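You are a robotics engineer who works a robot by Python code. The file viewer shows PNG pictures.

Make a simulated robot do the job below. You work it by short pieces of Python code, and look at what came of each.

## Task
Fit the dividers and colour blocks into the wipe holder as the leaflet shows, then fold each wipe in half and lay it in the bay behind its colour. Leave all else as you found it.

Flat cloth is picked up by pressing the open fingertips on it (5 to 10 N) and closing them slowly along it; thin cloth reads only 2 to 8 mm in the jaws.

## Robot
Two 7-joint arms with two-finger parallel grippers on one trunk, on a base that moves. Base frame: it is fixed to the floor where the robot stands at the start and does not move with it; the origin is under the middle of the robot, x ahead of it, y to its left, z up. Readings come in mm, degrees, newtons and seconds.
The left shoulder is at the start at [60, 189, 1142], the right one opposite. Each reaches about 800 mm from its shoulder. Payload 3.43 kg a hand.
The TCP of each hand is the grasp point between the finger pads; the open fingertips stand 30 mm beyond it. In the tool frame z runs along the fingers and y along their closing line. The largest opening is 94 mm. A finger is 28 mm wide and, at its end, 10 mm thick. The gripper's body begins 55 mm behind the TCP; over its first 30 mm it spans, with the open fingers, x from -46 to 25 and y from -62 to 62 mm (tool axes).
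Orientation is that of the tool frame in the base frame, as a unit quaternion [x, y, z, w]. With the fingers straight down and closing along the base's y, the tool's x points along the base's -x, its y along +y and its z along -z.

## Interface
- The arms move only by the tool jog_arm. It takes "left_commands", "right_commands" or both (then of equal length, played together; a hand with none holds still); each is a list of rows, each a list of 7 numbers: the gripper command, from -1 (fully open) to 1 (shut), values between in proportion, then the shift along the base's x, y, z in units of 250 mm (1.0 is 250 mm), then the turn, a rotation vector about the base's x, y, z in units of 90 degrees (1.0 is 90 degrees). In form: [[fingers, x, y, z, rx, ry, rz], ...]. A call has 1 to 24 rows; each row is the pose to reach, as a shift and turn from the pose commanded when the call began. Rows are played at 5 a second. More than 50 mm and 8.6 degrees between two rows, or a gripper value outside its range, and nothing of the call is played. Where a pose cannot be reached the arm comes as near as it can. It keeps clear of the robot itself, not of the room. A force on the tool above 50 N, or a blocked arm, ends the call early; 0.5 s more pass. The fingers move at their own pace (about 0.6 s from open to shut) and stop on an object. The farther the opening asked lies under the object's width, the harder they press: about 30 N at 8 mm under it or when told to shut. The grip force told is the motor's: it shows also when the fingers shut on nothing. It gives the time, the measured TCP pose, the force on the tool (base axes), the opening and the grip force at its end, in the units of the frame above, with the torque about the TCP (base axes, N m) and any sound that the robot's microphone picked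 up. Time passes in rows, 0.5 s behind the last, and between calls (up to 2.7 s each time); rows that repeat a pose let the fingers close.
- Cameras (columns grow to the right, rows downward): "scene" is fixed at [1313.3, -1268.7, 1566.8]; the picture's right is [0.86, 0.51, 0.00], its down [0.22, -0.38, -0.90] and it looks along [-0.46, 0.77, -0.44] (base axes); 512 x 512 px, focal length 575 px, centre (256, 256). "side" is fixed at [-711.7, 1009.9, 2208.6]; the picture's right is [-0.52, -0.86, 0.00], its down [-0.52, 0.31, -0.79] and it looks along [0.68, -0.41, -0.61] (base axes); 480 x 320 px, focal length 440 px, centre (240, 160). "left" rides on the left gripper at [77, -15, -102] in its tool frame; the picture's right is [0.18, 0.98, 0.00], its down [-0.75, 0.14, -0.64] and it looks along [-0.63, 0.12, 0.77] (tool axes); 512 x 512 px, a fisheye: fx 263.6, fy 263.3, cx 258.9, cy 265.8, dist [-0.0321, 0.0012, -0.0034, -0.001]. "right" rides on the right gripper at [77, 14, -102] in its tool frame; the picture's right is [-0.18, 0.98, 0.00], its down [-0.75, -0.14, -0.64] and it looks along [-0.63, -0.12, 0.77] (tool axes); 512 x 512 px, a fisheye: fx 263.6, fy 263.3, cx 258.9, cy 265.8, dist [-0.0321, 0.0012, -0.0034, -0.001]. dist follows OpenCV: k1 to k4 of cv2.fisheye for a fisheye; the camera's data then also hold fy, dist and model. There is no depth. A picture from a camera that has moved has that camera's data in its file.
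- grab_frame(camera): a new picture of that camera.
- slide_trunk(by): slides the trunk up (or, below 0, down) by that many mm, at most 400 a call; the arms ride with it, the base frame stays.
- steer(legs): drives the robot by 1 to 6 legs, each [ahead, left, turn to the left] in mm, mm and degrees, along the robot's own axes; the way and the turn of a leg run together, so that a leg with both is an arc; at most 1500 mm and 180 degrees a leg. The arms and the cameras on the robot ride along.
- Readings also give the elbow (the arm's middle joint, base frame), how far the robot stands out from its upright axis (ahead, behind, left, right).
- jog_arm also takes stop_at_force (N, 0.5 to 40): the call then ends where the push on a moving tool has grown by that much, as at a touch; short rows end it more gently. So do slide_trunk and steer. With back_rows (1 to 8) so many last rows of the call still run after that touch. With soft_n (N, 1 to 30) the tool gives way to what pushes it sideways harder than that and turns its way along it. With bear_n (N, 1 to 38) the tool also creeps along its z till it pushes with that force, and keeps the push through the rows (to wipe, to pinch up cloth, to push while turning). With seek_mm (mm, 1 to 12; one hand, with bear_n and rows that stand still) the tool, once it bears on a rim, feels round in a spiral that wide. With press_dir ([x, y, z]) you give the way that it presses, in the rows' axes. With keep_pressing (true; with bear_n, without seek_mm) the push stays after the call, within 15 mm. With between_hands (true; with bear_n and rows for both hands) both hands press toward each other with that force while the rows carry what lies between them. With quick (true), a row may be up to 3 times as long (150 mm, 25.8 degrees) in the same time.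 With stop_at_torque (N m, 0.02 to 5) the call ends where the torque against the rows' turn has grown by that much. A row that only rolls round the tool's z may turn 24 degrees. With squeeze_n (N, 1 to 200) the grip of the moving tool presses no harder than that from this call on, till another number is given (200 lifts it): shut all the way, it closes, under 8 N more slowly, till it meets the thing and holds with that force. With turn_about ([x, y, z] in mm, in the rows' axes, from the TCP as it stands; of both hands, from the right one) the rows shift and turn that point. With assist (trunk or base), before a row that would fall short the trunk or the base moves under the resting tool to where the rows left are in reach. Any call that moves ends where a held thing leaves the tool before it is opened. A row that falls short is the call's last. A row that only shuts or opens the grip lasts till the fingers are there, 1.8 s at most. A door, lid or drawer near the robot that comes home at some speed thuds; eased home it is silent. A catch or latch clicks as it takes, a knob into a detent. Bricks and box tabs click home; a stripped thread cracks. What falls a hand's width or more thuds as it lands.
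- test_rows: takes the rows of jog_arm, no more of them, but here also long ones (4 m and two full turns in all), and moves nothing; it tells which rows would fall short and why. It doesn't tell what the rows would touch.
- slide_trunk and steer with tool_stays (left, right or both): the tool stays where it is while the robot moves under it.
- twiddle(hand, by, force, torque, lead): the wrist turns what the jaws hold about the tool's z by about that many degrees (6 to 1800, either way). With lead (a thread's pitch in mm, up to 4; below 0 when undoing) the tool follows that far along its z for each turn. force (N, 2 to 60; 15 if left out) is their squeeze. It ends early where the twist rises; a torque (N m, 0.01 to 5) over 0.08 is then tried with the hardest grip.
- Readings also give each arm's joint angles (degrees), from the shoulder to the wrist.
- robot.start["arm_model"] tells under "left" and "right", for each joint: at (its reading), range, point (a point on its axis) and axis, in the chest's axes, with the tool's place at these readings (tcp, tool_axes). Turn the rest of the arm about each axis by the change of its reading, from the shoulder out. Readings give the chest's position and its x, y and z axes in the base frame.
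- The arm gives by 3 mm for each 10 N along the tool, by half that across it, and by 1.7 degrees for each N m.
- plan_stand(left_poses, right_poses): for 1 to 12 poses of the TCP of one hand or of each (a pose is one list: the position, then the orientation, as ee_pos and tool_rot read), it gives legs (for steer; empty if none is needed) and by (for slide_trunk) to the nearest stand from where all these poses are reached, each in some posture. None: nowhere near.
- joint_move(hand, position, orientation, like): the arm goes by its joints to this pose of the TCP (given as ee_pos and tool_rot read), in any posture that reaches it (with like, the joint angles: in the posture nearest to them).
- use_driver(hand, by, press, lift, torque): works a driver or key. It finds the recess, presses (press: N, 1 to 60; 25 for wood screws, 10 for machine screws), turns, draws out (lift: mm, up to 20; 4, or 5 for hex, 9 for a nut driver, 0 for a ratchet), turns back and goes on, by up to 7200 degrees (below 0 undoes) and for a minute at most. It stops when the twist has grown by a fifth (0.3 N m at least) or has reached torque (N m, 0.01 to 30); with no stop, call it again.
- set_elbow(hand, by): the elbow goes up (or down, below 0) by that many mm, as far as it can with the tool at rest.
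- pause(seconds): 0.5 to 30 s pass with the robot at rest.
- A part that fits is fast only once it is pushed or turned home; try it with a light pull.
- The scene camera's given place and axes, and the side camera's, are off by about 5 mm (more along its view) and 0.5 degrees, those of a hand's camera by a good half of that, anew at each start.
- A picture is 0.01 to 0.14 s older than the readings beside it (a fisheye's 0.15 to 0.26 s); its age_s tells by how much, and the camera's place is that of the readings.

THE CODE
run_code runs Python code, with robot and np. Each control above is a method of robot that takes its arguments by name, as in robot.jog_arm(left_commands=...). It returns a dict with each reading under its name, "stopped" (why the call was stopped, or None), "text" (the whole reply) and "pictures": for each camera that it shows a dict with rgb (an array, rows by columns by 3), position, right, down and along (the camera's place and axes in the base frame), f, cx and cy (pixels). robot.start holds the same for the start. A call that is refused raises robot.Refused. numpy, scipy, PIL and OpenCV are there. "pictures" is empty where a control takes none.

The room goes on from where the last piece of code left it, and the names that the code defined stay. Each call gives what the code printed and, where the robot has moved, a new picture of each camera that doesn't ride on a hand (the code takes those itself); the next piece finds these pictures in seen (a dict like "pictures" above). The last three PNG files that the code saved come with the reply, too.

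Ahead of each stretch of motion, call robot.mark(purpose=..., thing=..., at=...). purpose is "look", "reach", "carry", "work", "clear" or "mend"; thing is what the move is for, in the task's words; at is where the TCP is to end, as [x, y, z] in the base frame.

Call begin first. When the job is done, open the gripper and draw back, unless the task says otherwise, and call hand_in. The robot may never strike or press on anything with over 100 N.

Request:
begin()

```text
The code runs in /workdir/runs/start0.
time_s: 0.0
left_ee_pos: [517.9, 186.4, 1040.9]
left_tool_rot: [-0.001, 1.0, 0.001, -0.003]
left_wrist_force: [0.0, 0.0, 0.0]
left_wrist_torque: [0.0, 0.0, 0.0]
left_gripper_width: 94.1
left_finger_force: 0.1
left_joint angles: [-0.2, 36.8, -0.2, 89.1, -0.1, 54.7, 0.4]
left_elbow: [276.9, 187.9, 1376.0]
right_ee_pos: [292.7, -463.6, 1020.0]
right_tool_rot: [-0.003, 1.0, -0.003, 0.001]
right_wrist_force: [0.0, 0.0, 0.0]
right_wrist_torque: [0.0, 0.0, 0.0]
right_gripper_width: 94.1
right_finger_force: 0.2
right_joint angles: [49.8, 10.3, 26.5, 101.4, 0.0, 41.4, -50.1]
right_elbow: [158.1, -303.9, 1405.2]
trunk travel left (down, up): [-714.0, 276.0]
robot x, y, heading: [-0.9, 5.3, -0.3]
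stands out: [570.0, 230.0, 250.0, 520.0]
chest position: [1.8, -0.8, 1142.0]
chest axes: [[1.0, 0.0, -0.0015], [0.0, 1.0, 0.0007], [0.0015, -0.0007, 1.0]]
at 0 s; pictures: scene, side
```

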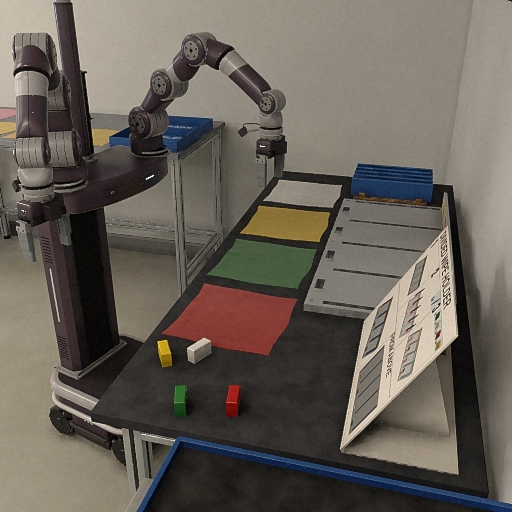

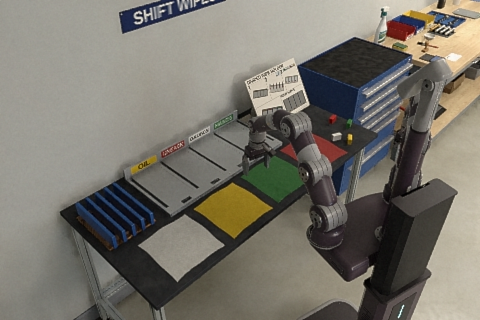

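```python
from PIL import Image
import numpy as np, cv2
print(robot.start.keys())
print(robot.start['text'] if 'text' in robot.start else '')
print(robot.start['arm_model'])
def save(rgb,name,scale=2,crop=None):
    im=Image.fromarray(np.asarray(rgb).astype(np.uint8))
    if crop: im=im.crop(crop)
    im=im.resize((int(im.width*scale),int(im.height*scale)),Image.LANCZOS); im.save(name)
P={}
for c in ['scene','side','left','right']:
    r=robot.grab_frame(camera=c)
    P[c]=r['pictures'][c]
    print(c,{k:v for k,v in P[c].items() if k!='rgb'})
save(P['left']['rgb'],'l.png'); save(P['right']['rgb'],'r.png'); save(P['scene']['rgb'],'s.png',2.5)
```

```text
dict_keys(['stopped', 'text', 'time_s', 'left_ee_pos', 'left_tool_rot', 'left_wrist_force', 'left_wrist_torque', 'left_gripper_width', 'left_finger_force', 'left_joint angles', 'left_elbow', 'right_ee_pos', 'right_tool_rot', 'right_wrist_force', 'right_wrist_torque', 'right_gripper_width', 'right_finger_force', 'right_joint angles', 'right_elbow', 'trunk travel left (down, up)', 'robot x, y, heading', 'stands out', 'chest position', 'chest axes', 'pictures', 'arm_model'])
time_s: 0.0
left_ee_pos: [517.9, 186.4, 1040.9]
left_tool_rot: [-0.001, 1.0, 0.001, -0.003]
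left_wrist_force: [0.0, 0.0, 0.0]
left_wrist_torque: [0.0, 0.0, 0.0]
left_gripper_width: 94.1
left_finger_force: 0.1
left_joint angles: [-0.2, 36.8, -0.2, 89.1, -0.1, 54.7, 0.4]
left_elbow: [276.9, 187.9, 1376.0]
right_ee_pos: [292.7, -463.6, 1020.0]
right_tool_rot: [-0.003, 1.0, -0.003, 0.001]
right_wrist_force: [0.0, 0.0, 0.0]
right_wrist_torque: [0.0, 0.0, 0.0]
right_gripper_width: 94.1
right_finger_force: 0.2
right_joint angles: [49.8, 10.3, 26.5, 101.4, 0.0, 41.4, -50.1]
right_elbow: [158.1, -303.9, 1405.2]
trunk travel left (down, up): [-714.0, 276.0]
robot x, y, heading: [-0.9, 5.3, -0.3]
stands out: [570.0, 230.0, 250.0, 520.0]
chest position: [1.8, -0.8, 1142.0]
chest axes: [[1.0, 0.0, -0.0015], [0.0, 1.0, 0.0007], [0.0015, -0.0007, 1.0]]
{'left': {'at': [-0.24, 36.78, -0.22, 89.05, -0.13, 54.75, 0.44], 'range': [[-129.0, 129.0], [-18.0, 155.0], [-26.0, 95.0], [2.0, 147.0], [-164.0, 164.0], [-115.0, 55.0], [-172.0, 172.0]], 'point': [[58.5, 189.6, -99.6], [58.3, 189.7, 0.4], [153.2, 189.4, 127.6], [275.4, 188.9, 234.7], [366.0, 188.5, 212.6], [515.7, 187.8, 105.7], [515.4, 187.9, 35.7]], 'axis': [[-0.0015, 0.0007, 1.0], [0.0042, 1.0, -0.0007], [0.0042, 1.0, -0.0007], [0.0042, 1.0, -0.0007], [-0.8138, 0.0038, 0.5811], [0.0054, 1.0, 0.0011], [0.0049, -0.0011, 1.0]], 'slides': [False, False, False, False, False, False, False], 'tcp': [514.7, 188.1, -99.3], 'tool_axes': [[-1.0, -0.0023, 0.0048], [-0.0023, 1.0, 0.0011], [-0.0049, 0.0011, -1.0]]}, 'right': {'at': [49.82, 10.29, 26.49, 101.43, -0.03, 41.42, -50.14], 'range': [[-129.0, 129.0], [-18.0, 155.0], [-26.0, 95.0], [2.0, 147.0], [-164.0, 164.0], [-115.0, 55.0], [-172.0, 172.0]], 'point': [[58.5, -188.1, -99.4], [58.3, -188.0, 0.6], [76.4, -209.5, 156.9], [155.5, -303.3, 263.5], [209.4, -367.2, 222.2], [288.7, -460.9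, 85.2], [289.1, -461.3, 15.2]], 'axis': [[0.0015, -0.0007, -1.0], [0.7641, 0.6451, 0.0007], [0.7641, 0.6451, 0.0007], [0.7641, 0.6451, 0.0007], [0.4311, -0.5097, -0.7445], [0.7638, 0.6455, 0.0003], [0.0053, -0.0059, -1.0]], 'slides': [False, False, False, False, False, False, False], 'tcp': [289.8, -462.1, -119.8], 'tool_axes': [[-1.0, -0.0059, -0.0053], [-0.0059, 1.0, -0.0059], [0.0053, -0.0059, -1.0]]}}
scene {'position': array([ 1313.3, -1268.7,  1566.8]), 'right': array([0.8611, 0.5084, 0.    ]), 'down': array([ 0.2233, -0.3783, -0.8983]), 'along': array([-0.4567,  0.7736, -0.4393]), 'f': 575.0, 'cx': 256.0, 'cy': 256.0, 'age_s': 0.106}
side {'position': array([-711.7, 1009.9, 2208.6]), 'right': array([-0.515 , -0.8572,  0.    ]), 'down': array([-0.5214,  0.3132, -0.7937]), 'along': array([ 0.6804, -0.4088, -0.6083]), 'f': 439.6, 'cx': 240.0, 'cy': 160.0, 'age_s': 0.1}
left {'position': array([ 441.2,  172.1, 1143.2]), 'right': array([-0.1873,  0.9823,  0.0035]), 'down': array([0.7586, 0.1424, 0.6359]), 'along': array([ 0.624 ,  0.1217, -0.7718]), 'f': 263.6, 'cx': 258.9, 'cy': 265.8, 'fy': 263.3, 'dist': array([-0.0321,  0.0012, -0.0034, -0.001 ]), 'model': 'fisheye', 'age_s': 0.235}
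right {'position': array([ 214.7, -449.1, 1121.4]), 'right': array([ 0.1773,  0.9842, -0.0045]), 'down': array([ 0.7534, -0.1328,  0.644 ]), 'along': array([ 0.6332, -0.1177, -0.765 ]), 'f': 263.6, 'cx': 258.9, 'cy': 265.8, 'fy': 263.3, 'dist': array([-0.0321,  0.0012, -0.0034, -0.001 ]), 'model': 'fisheye', 'age_s': 0.202}
at 0 s; pictures: l.png, r.png, s.png
```

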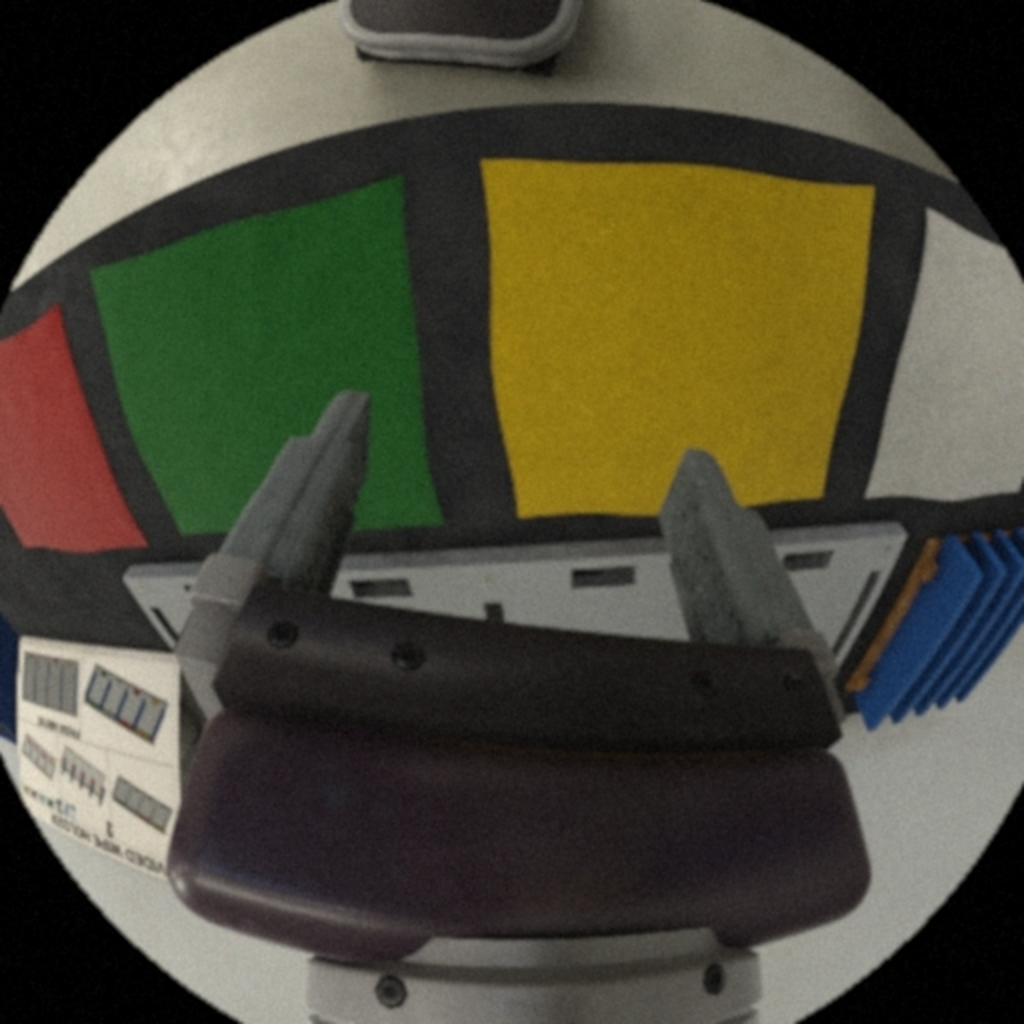

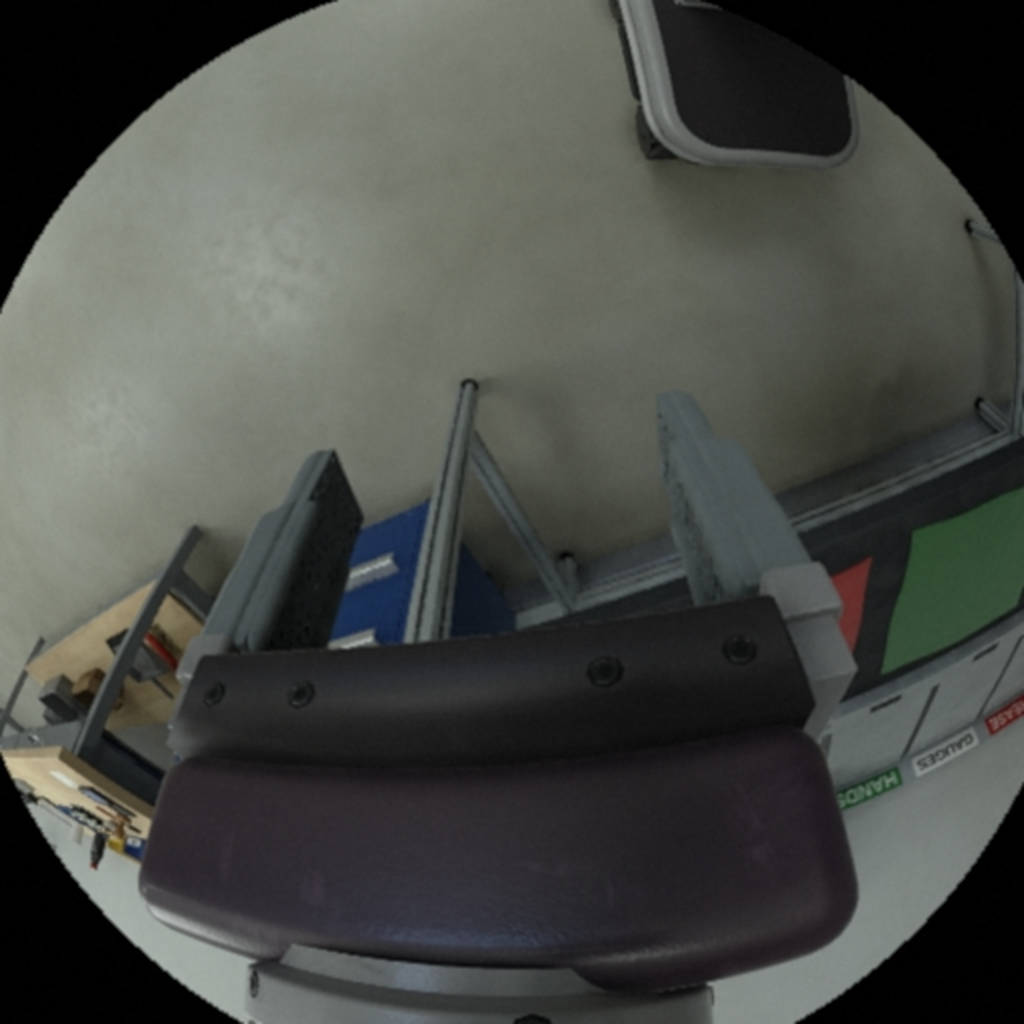

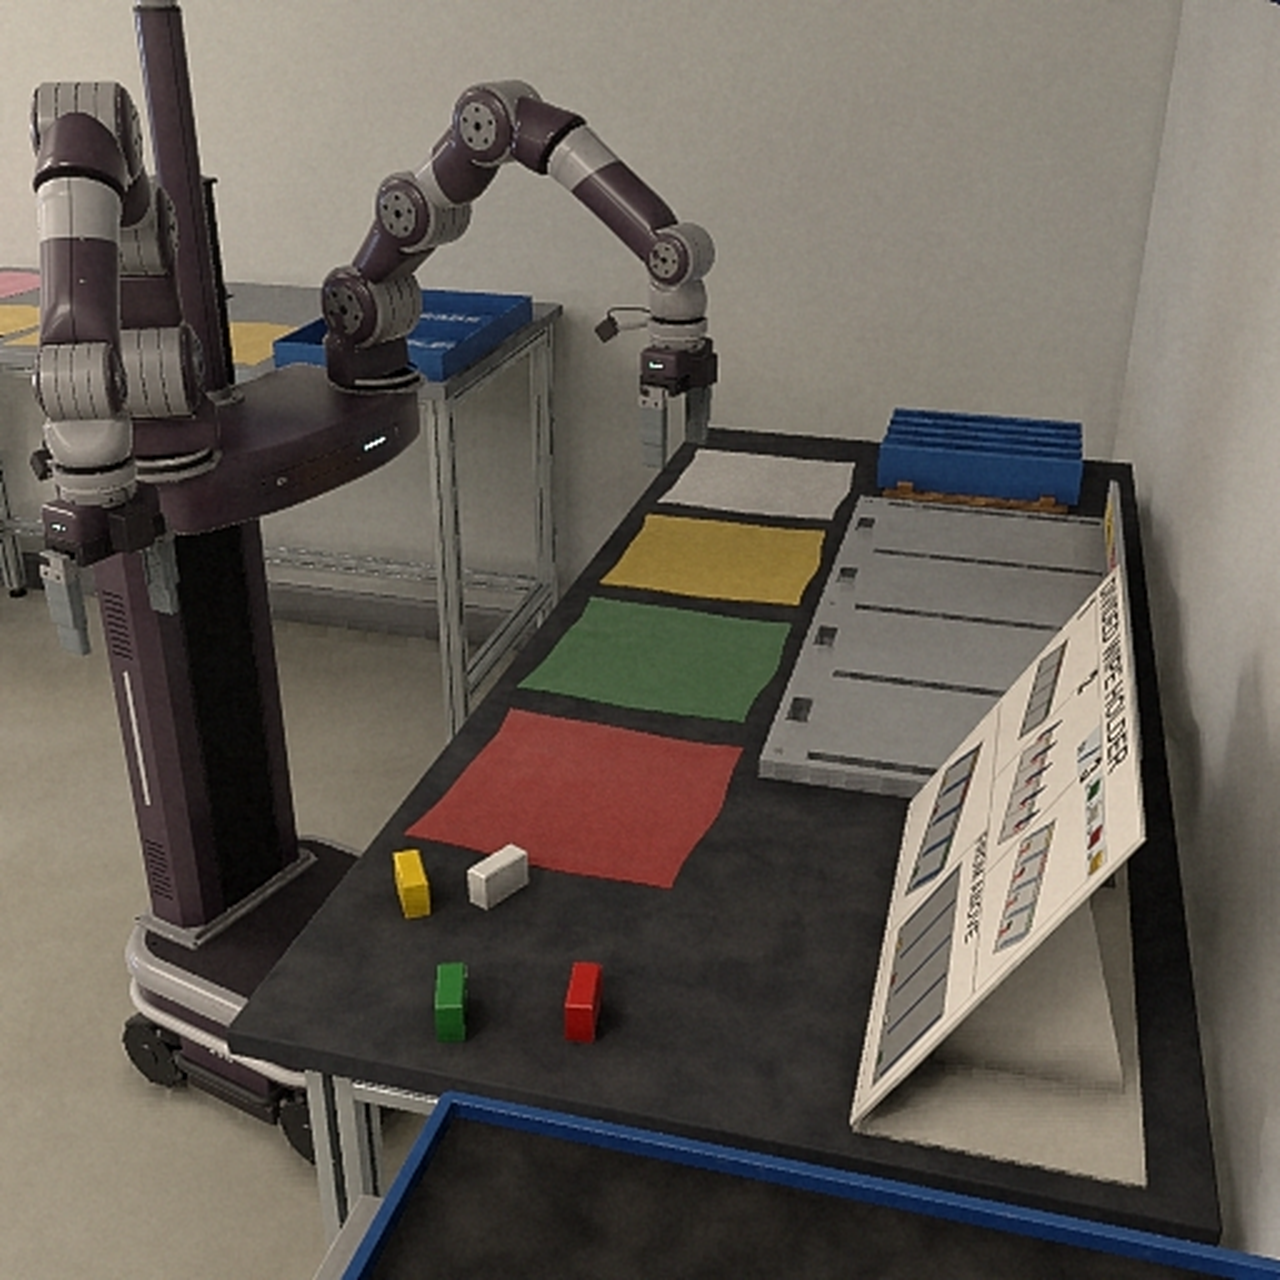

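```python
def grab(c,n=6):
    ims=[]
    for i in range(n):
        p=robot.grab_frame(camera=c)['pictures'][c]; ims.append(p['rgb'].astype(float))
    p=dict(p); p['rgb']=np.mean(ims,0); p['sd']=np.std(ims,0).mean()
    return p
for c in ['scene','side','left','right']:
    P[c]=grab(c,8); print(c,P[c]['sd'])
P0=dict(P)
save(P['side']['rgb'],'a.png',4,(40,40,400,320))
save(P['side']['rgb'],'b.png',12,(235,50,325,130))
save(P['scene']['rgb'],'c.png',5,(330,210,470,470))
```

```text
scene 1.6267225977693751
side 1.3316488254731116
left 3.0599370939855617
right 2.7461598083649883
at 0 s; pictures: a.png, b.png, c.png
```

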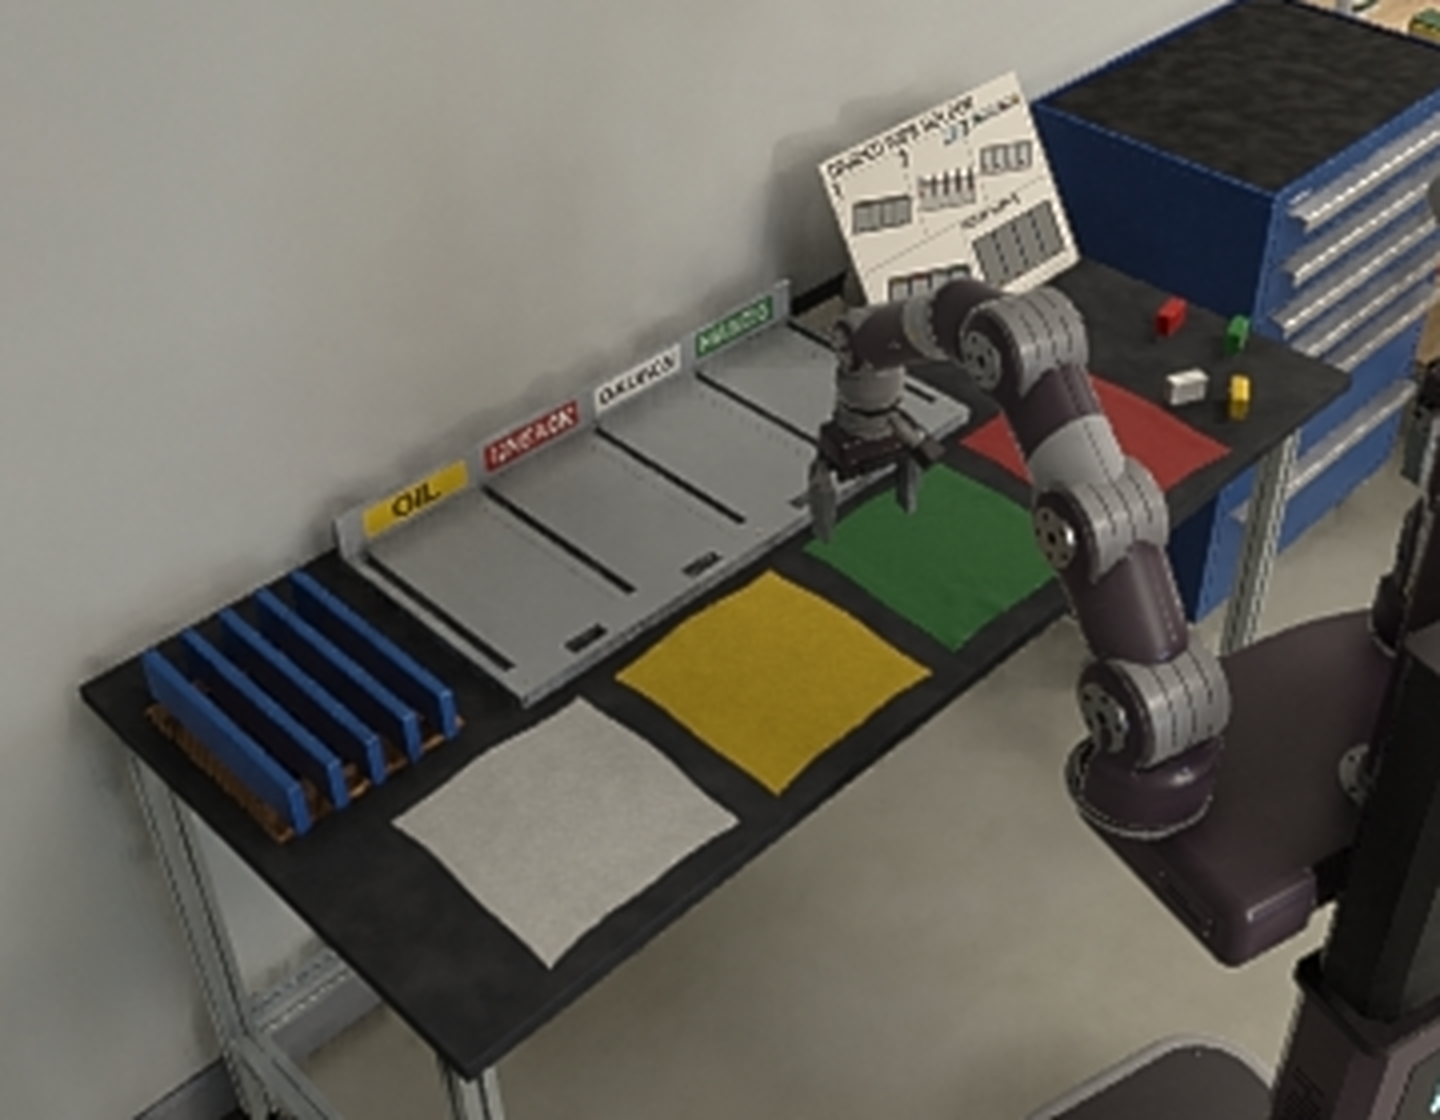

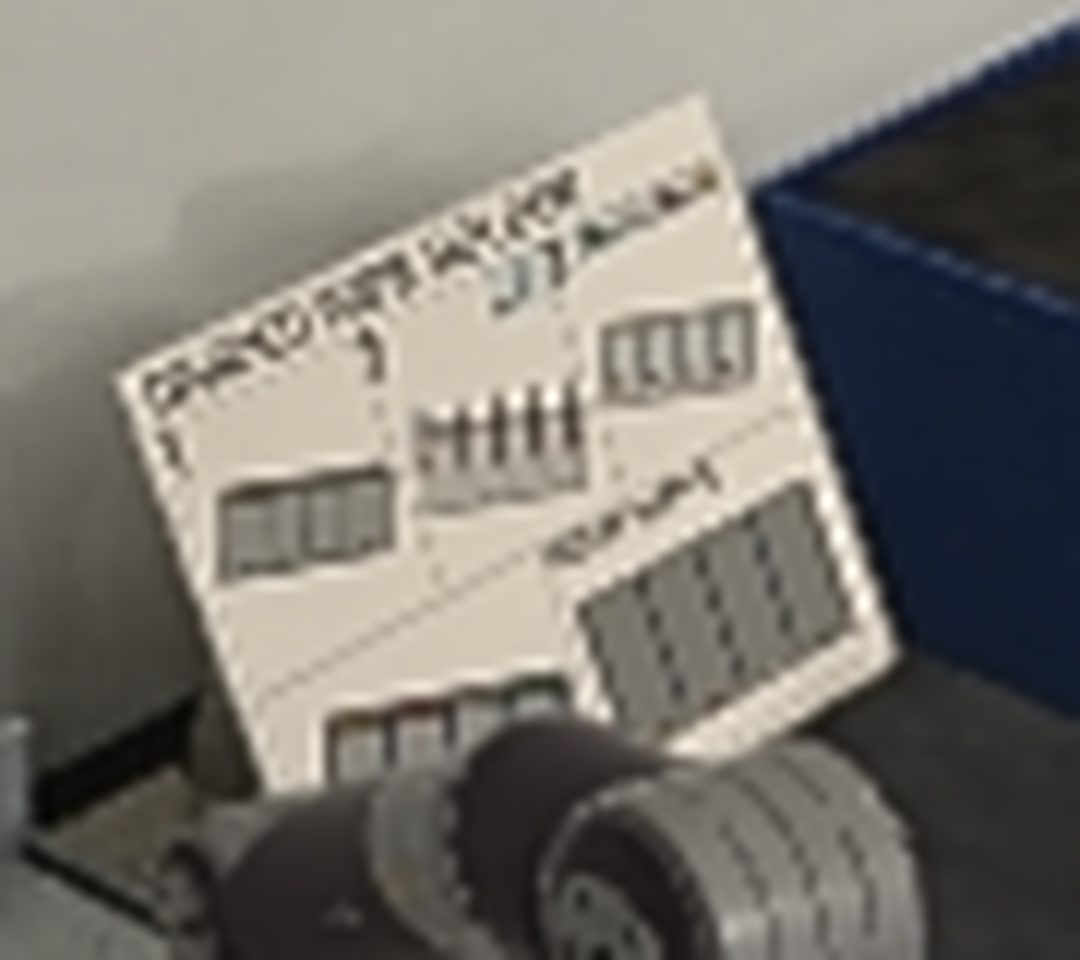

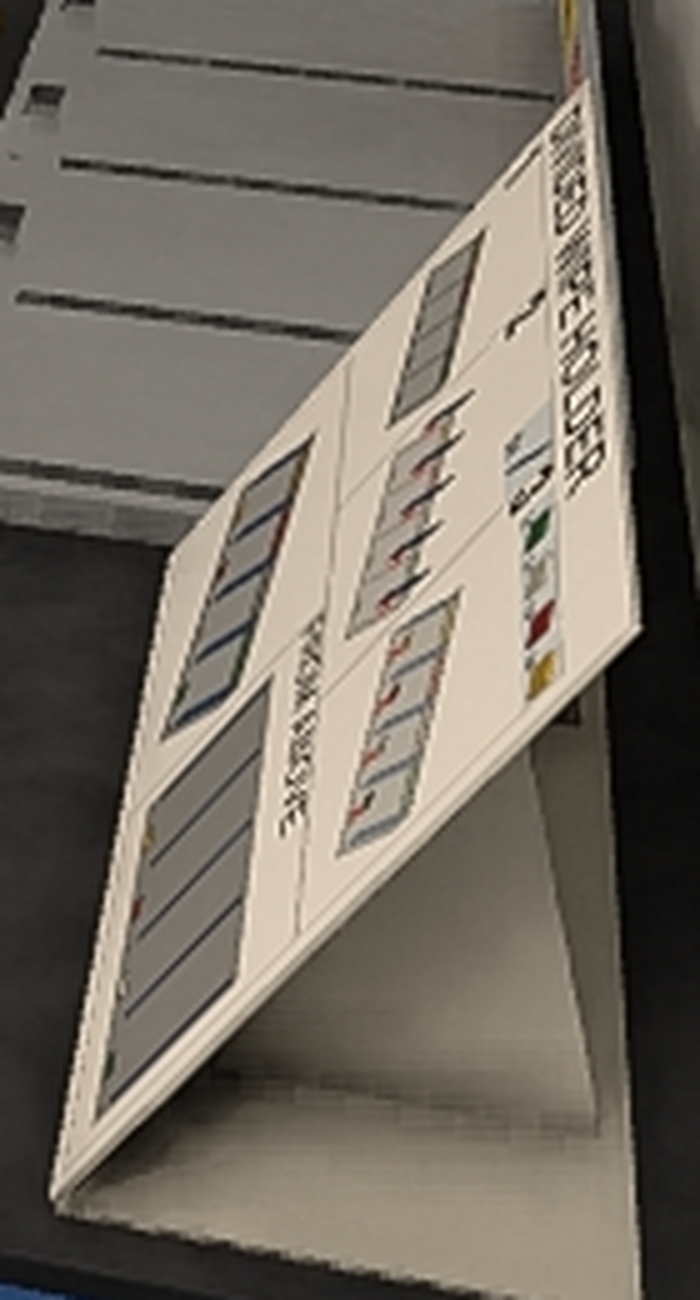

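```python
from scipy.spatial.transform import Rotation as Rot
from scipy.optimize import least_squares
def camR(p):
    R=np.array([p['right'],p['down'],p['along']],float)
    u,s,vt=np.linalg.svd(R); return u@vt
def proj(p,X):
    X=np.asarray(X,float); c=(X-np.asarray(p['position']))@camR(p).T
    if p.get('model')=='fisheye':
        r=np.hypot(c[...,0],c[...,1])+1e-12; th=np.arctan2(r,c[...,2]); k=p['dist']
        td=th*(1+k[0]*th**2+k[1]*th**4+k[2]*th**6+k[3]*th**8)
        return np.stack([p['cx']+p['f']*td*c[...,0]/r,p['cy']+p['fy']*td*c[...,1]/r],-1)
    return np.stack([p['cx']+p['f']*c[...,0]/c[...,2],p['cy']+p['f']*c[...,1]/c[...,2]],-1)
def ray(p,uv):
    uv=np.asarray(uv,float)
    if p.get('model')=='fisheye':
        x=(uv[...,0]-p['cx'])/p['f']; y=(uv[...,1]-p['cy'])/p['fy']; td=np.hypot(x,y)+1e-12; th=td.copy(); k=p['dist']
        for i in range(20):
            th=td/(1+k[0]*th**2+k[1]*th**4+k[2]*th**6+k[3]*th**8)
        c=np.stack([np.sin(th)*x/td,np.sin(th)*y/td,np.cos(th)],-1)
    else:
        c=np.stack([(uv[...,0]-p['cx'])/p['f'],(uv[...,1]-p['cy'])/p['f'],np.ones(uv.shape[:-1])],-1)
    d=c@camR(p); return d/np.linalg.norm(d,axis=-1,keepdims=True)
def onz(p,uv,z):
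    d=ray(p,uv); o=np.asarray(p['position'],float); t=(z-o[2])/d[...,2]; return o+d*t[...,None]
def tri(obs):
    A=np.zeros((3,3)); b=np.zeros(3)
    for p,uv in obs:
        d=ray(p,uv); M=np.eye(3)-np.outer(d,d); A+=M; b+=M@np.asarray(p['position'],float)
    X=np.linalg.solve(A,b)
    return X,[round(float(np.linalg.norm(proj(p,X)-uv)),1) for p,uv in obs]
def warp(p,O,U,V,w,h):
    j,i=np.meshgrid(np.arange(w),np.arange(h))
    X=np.asarray(O,float)+j[...,None]*np.asarray(U,float)+i[...,None]*np.asarray(V,float)
    uv=proj(p,X).astype(np.float32)
    return cv2.remap(np.asarray(p['rgb']).astype(np.float32),uv[...,0],uv[...,1],cv2.INTER_CUBIC).clip(0,255).astype(np.uint8)
def ortho(p,z,x0,x1,y0,y1,s,name=None,grid=50,gain=1.0):
    # up = +x, left = +y
    w=int((y1-y0)*s); h=int((x1-x0)*s)
    im=warp(p,[x1,y1,z],[0,-1/s,0],[-1/s,0,0],w,h)
    im=np.ascontiguousarray((im.astype(float)*gain).clip(0,255).astype(np.uint8))
    if grid:
        for x in np.arange(np.ceil(x0/grid)*grid,x1+.1,grid):
            r=int(round((x1-x)*s)); cv2.line(im,(0,r),(10,r),(0,255,255),1); cv2.putText(im,'%d'%x,(12,r+4),0,0.4,(0,255,255),1)
            for y in np.arange(np.ceil(y0/grid)*grid,y1+.1,grid):
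                c=int(round((y1-y)*s)); cv2.drawMarker(im,(c,r),(0,255,255),0,5,1)
        for y in np.arange(np.ceil(y0/grid)*grid,y1+.1,grid):
            c=int(round((y1-y)*s)); cv2.putText(im,'%d'%y,(c-12,12),0,0.4,(0,255,255),1)
    if name: Image.fromarray(im).save(name)
    return im
np.set_printoptions(precision=1,suppress=True,linewidth=160)
S=P0['scene'];D=P0['side'];L=P0['left']
def a2s(x,y): return (40+x/4-.5,40+y/4-.5)
def s2(x,y): return (x/2.5-.5,y/2.5-.5)
def l2(x,y): return (x/2-.5,y/2-.5)
print('yellow near-right',tri([(S,s2(601,583)),(D,a2s(933,673)),(L,l2(482,158))]))
print('yellow far-right',tri([(S,s2(799,604)),(D,a2s(770,571)),(L,l2(518,518))]))
print('yellow near-left',tri([(S,s2(647,514)),(D,a2s(778,795)),(L,l2(875,185))]))
print('yellow far-left',tri([(S,s2(825,531)),(D,a2s(614,677)),(L,l2(823,497))]))
print('holder front left top',tri([(S,s2(861,497)),(D,a2s(523,697)),(L,l2(903,524))]))
print('holder front right top',tri([(S,s2(759,762)),(D,a2s(969,408)),(L,l2(124,567))]))
lc=[tri([(S,(330+a[0]/5-.5,210+a[1]/5-.5)),(D,(235+b[0]/12-.5,50+b[1]/12-.5))]) for a,b in [((586,78),(112,378)),((640,628),(700,92)),((52,1195),(897,655))]]
print(lc)
TL,TR,BR=[x[0] for x in lc]
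w,h=1200,1000
Image.fromarray(warp(S,TL-(TR-TL)*.03-(BR-TR)*.03,(TR-TL)/w*1.06,(BR-TR)/h*1.06,w,h)).save('a.png')
Image.fromarray(warp(L,TL-(TR-TL)*.1-(BR-TR)*.1,(TR-TL)/w*1.2,(BR-TR)/h*1.2,w,h)).save('b.png')
```

```text
yellow near-right (array([432.1, 145.9, 839.1]), [3.8, 1.9, 5.4])
yellow far-right (array([673.1, 214. , 840.8]), [3.7, 2.3, 1.9])
yellow near-left (array([362.6, 383.4, 840.9]), [4.0, 2.4, 3.3])
yellow far-left (array([603.7, 451.7, 841.5]), [3.8, 2.8, 0.2])
holder front left top (array([608.7, 556.5, 855.3]), [2.5, 3.5, 3.8])
holder front right top (array([ 807.5, -169.9,  850.6]), [3.8, 3.0, 5.0])
[(array([1099.3, -109.3, 1103.3]), [4.6, 1.7]), (array([1214.6, -518.6, 1103. ]), [4.6, 1.1]), (array([1068.1, -559.7,  845.7]), [4.2, 1.2])]
at 0 s; pictures: a.png, b.png
```

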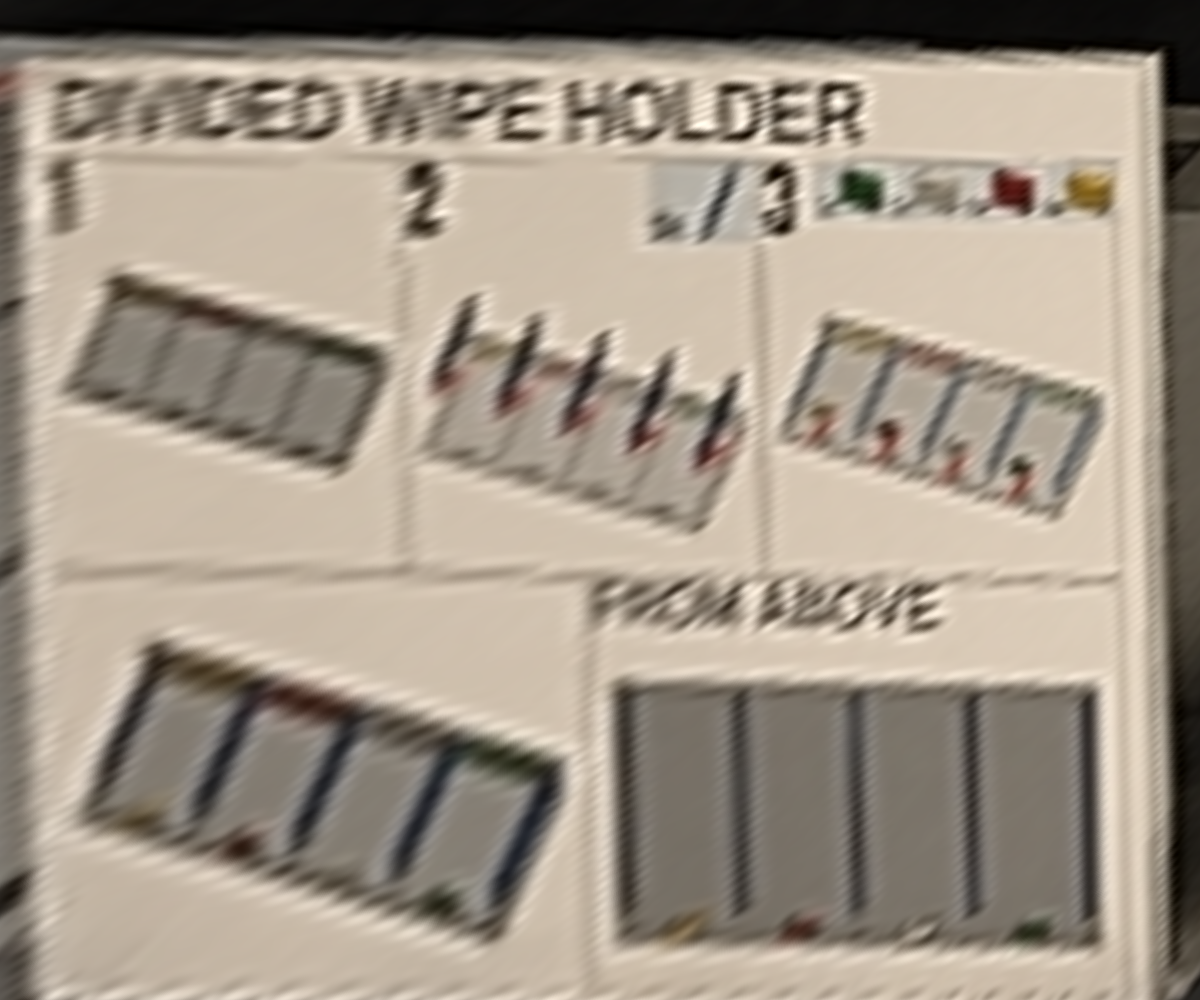

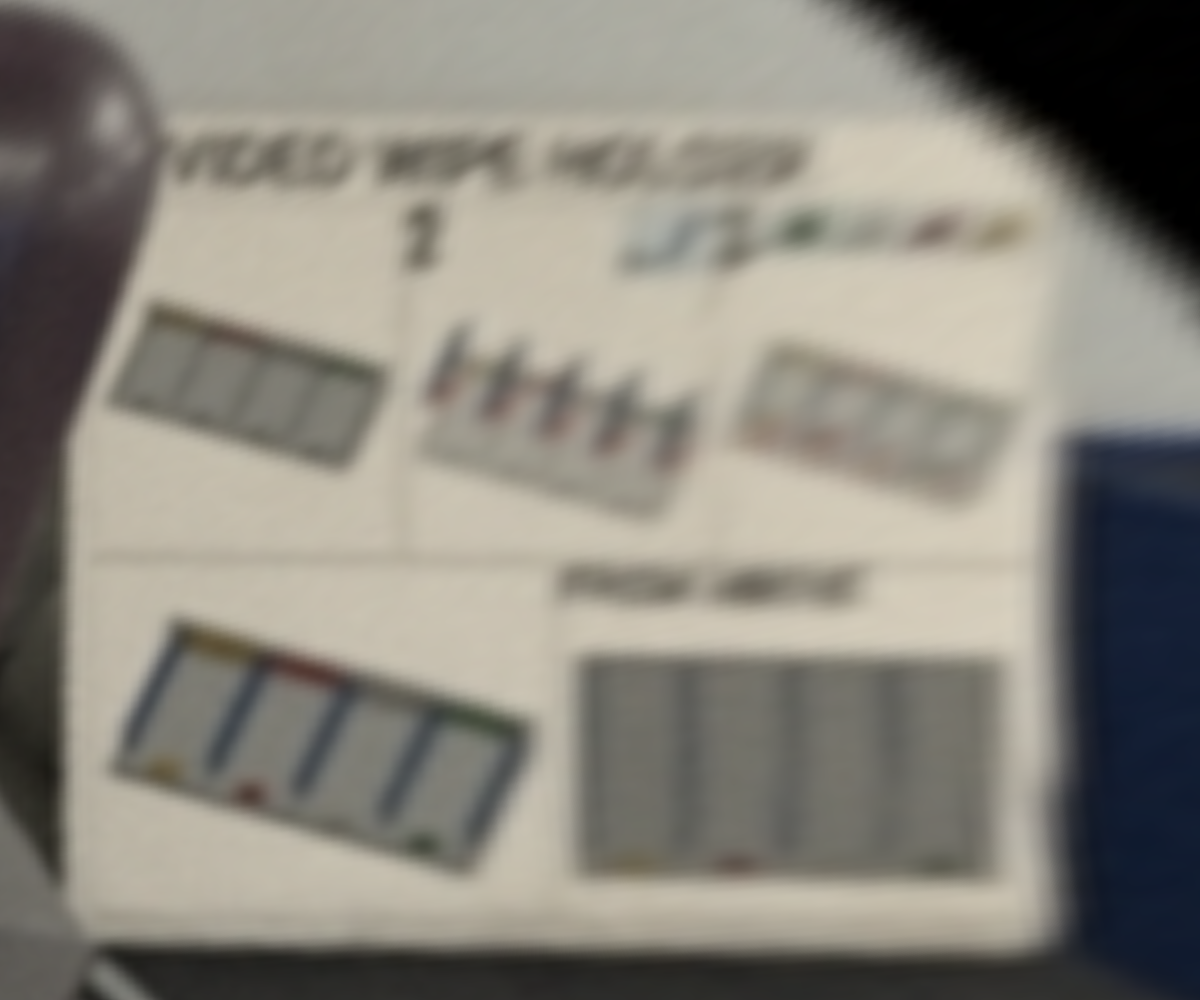

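```python
save(S['rgb'],'a.png',6,(260,150,460,330))
save(D['rgb'],'b.png',8,(60,150,220,290))
save(L['rgb'],'c.png',2.5)
```

```text
at 0 s; pictures: a.png, b.png, c.png
```

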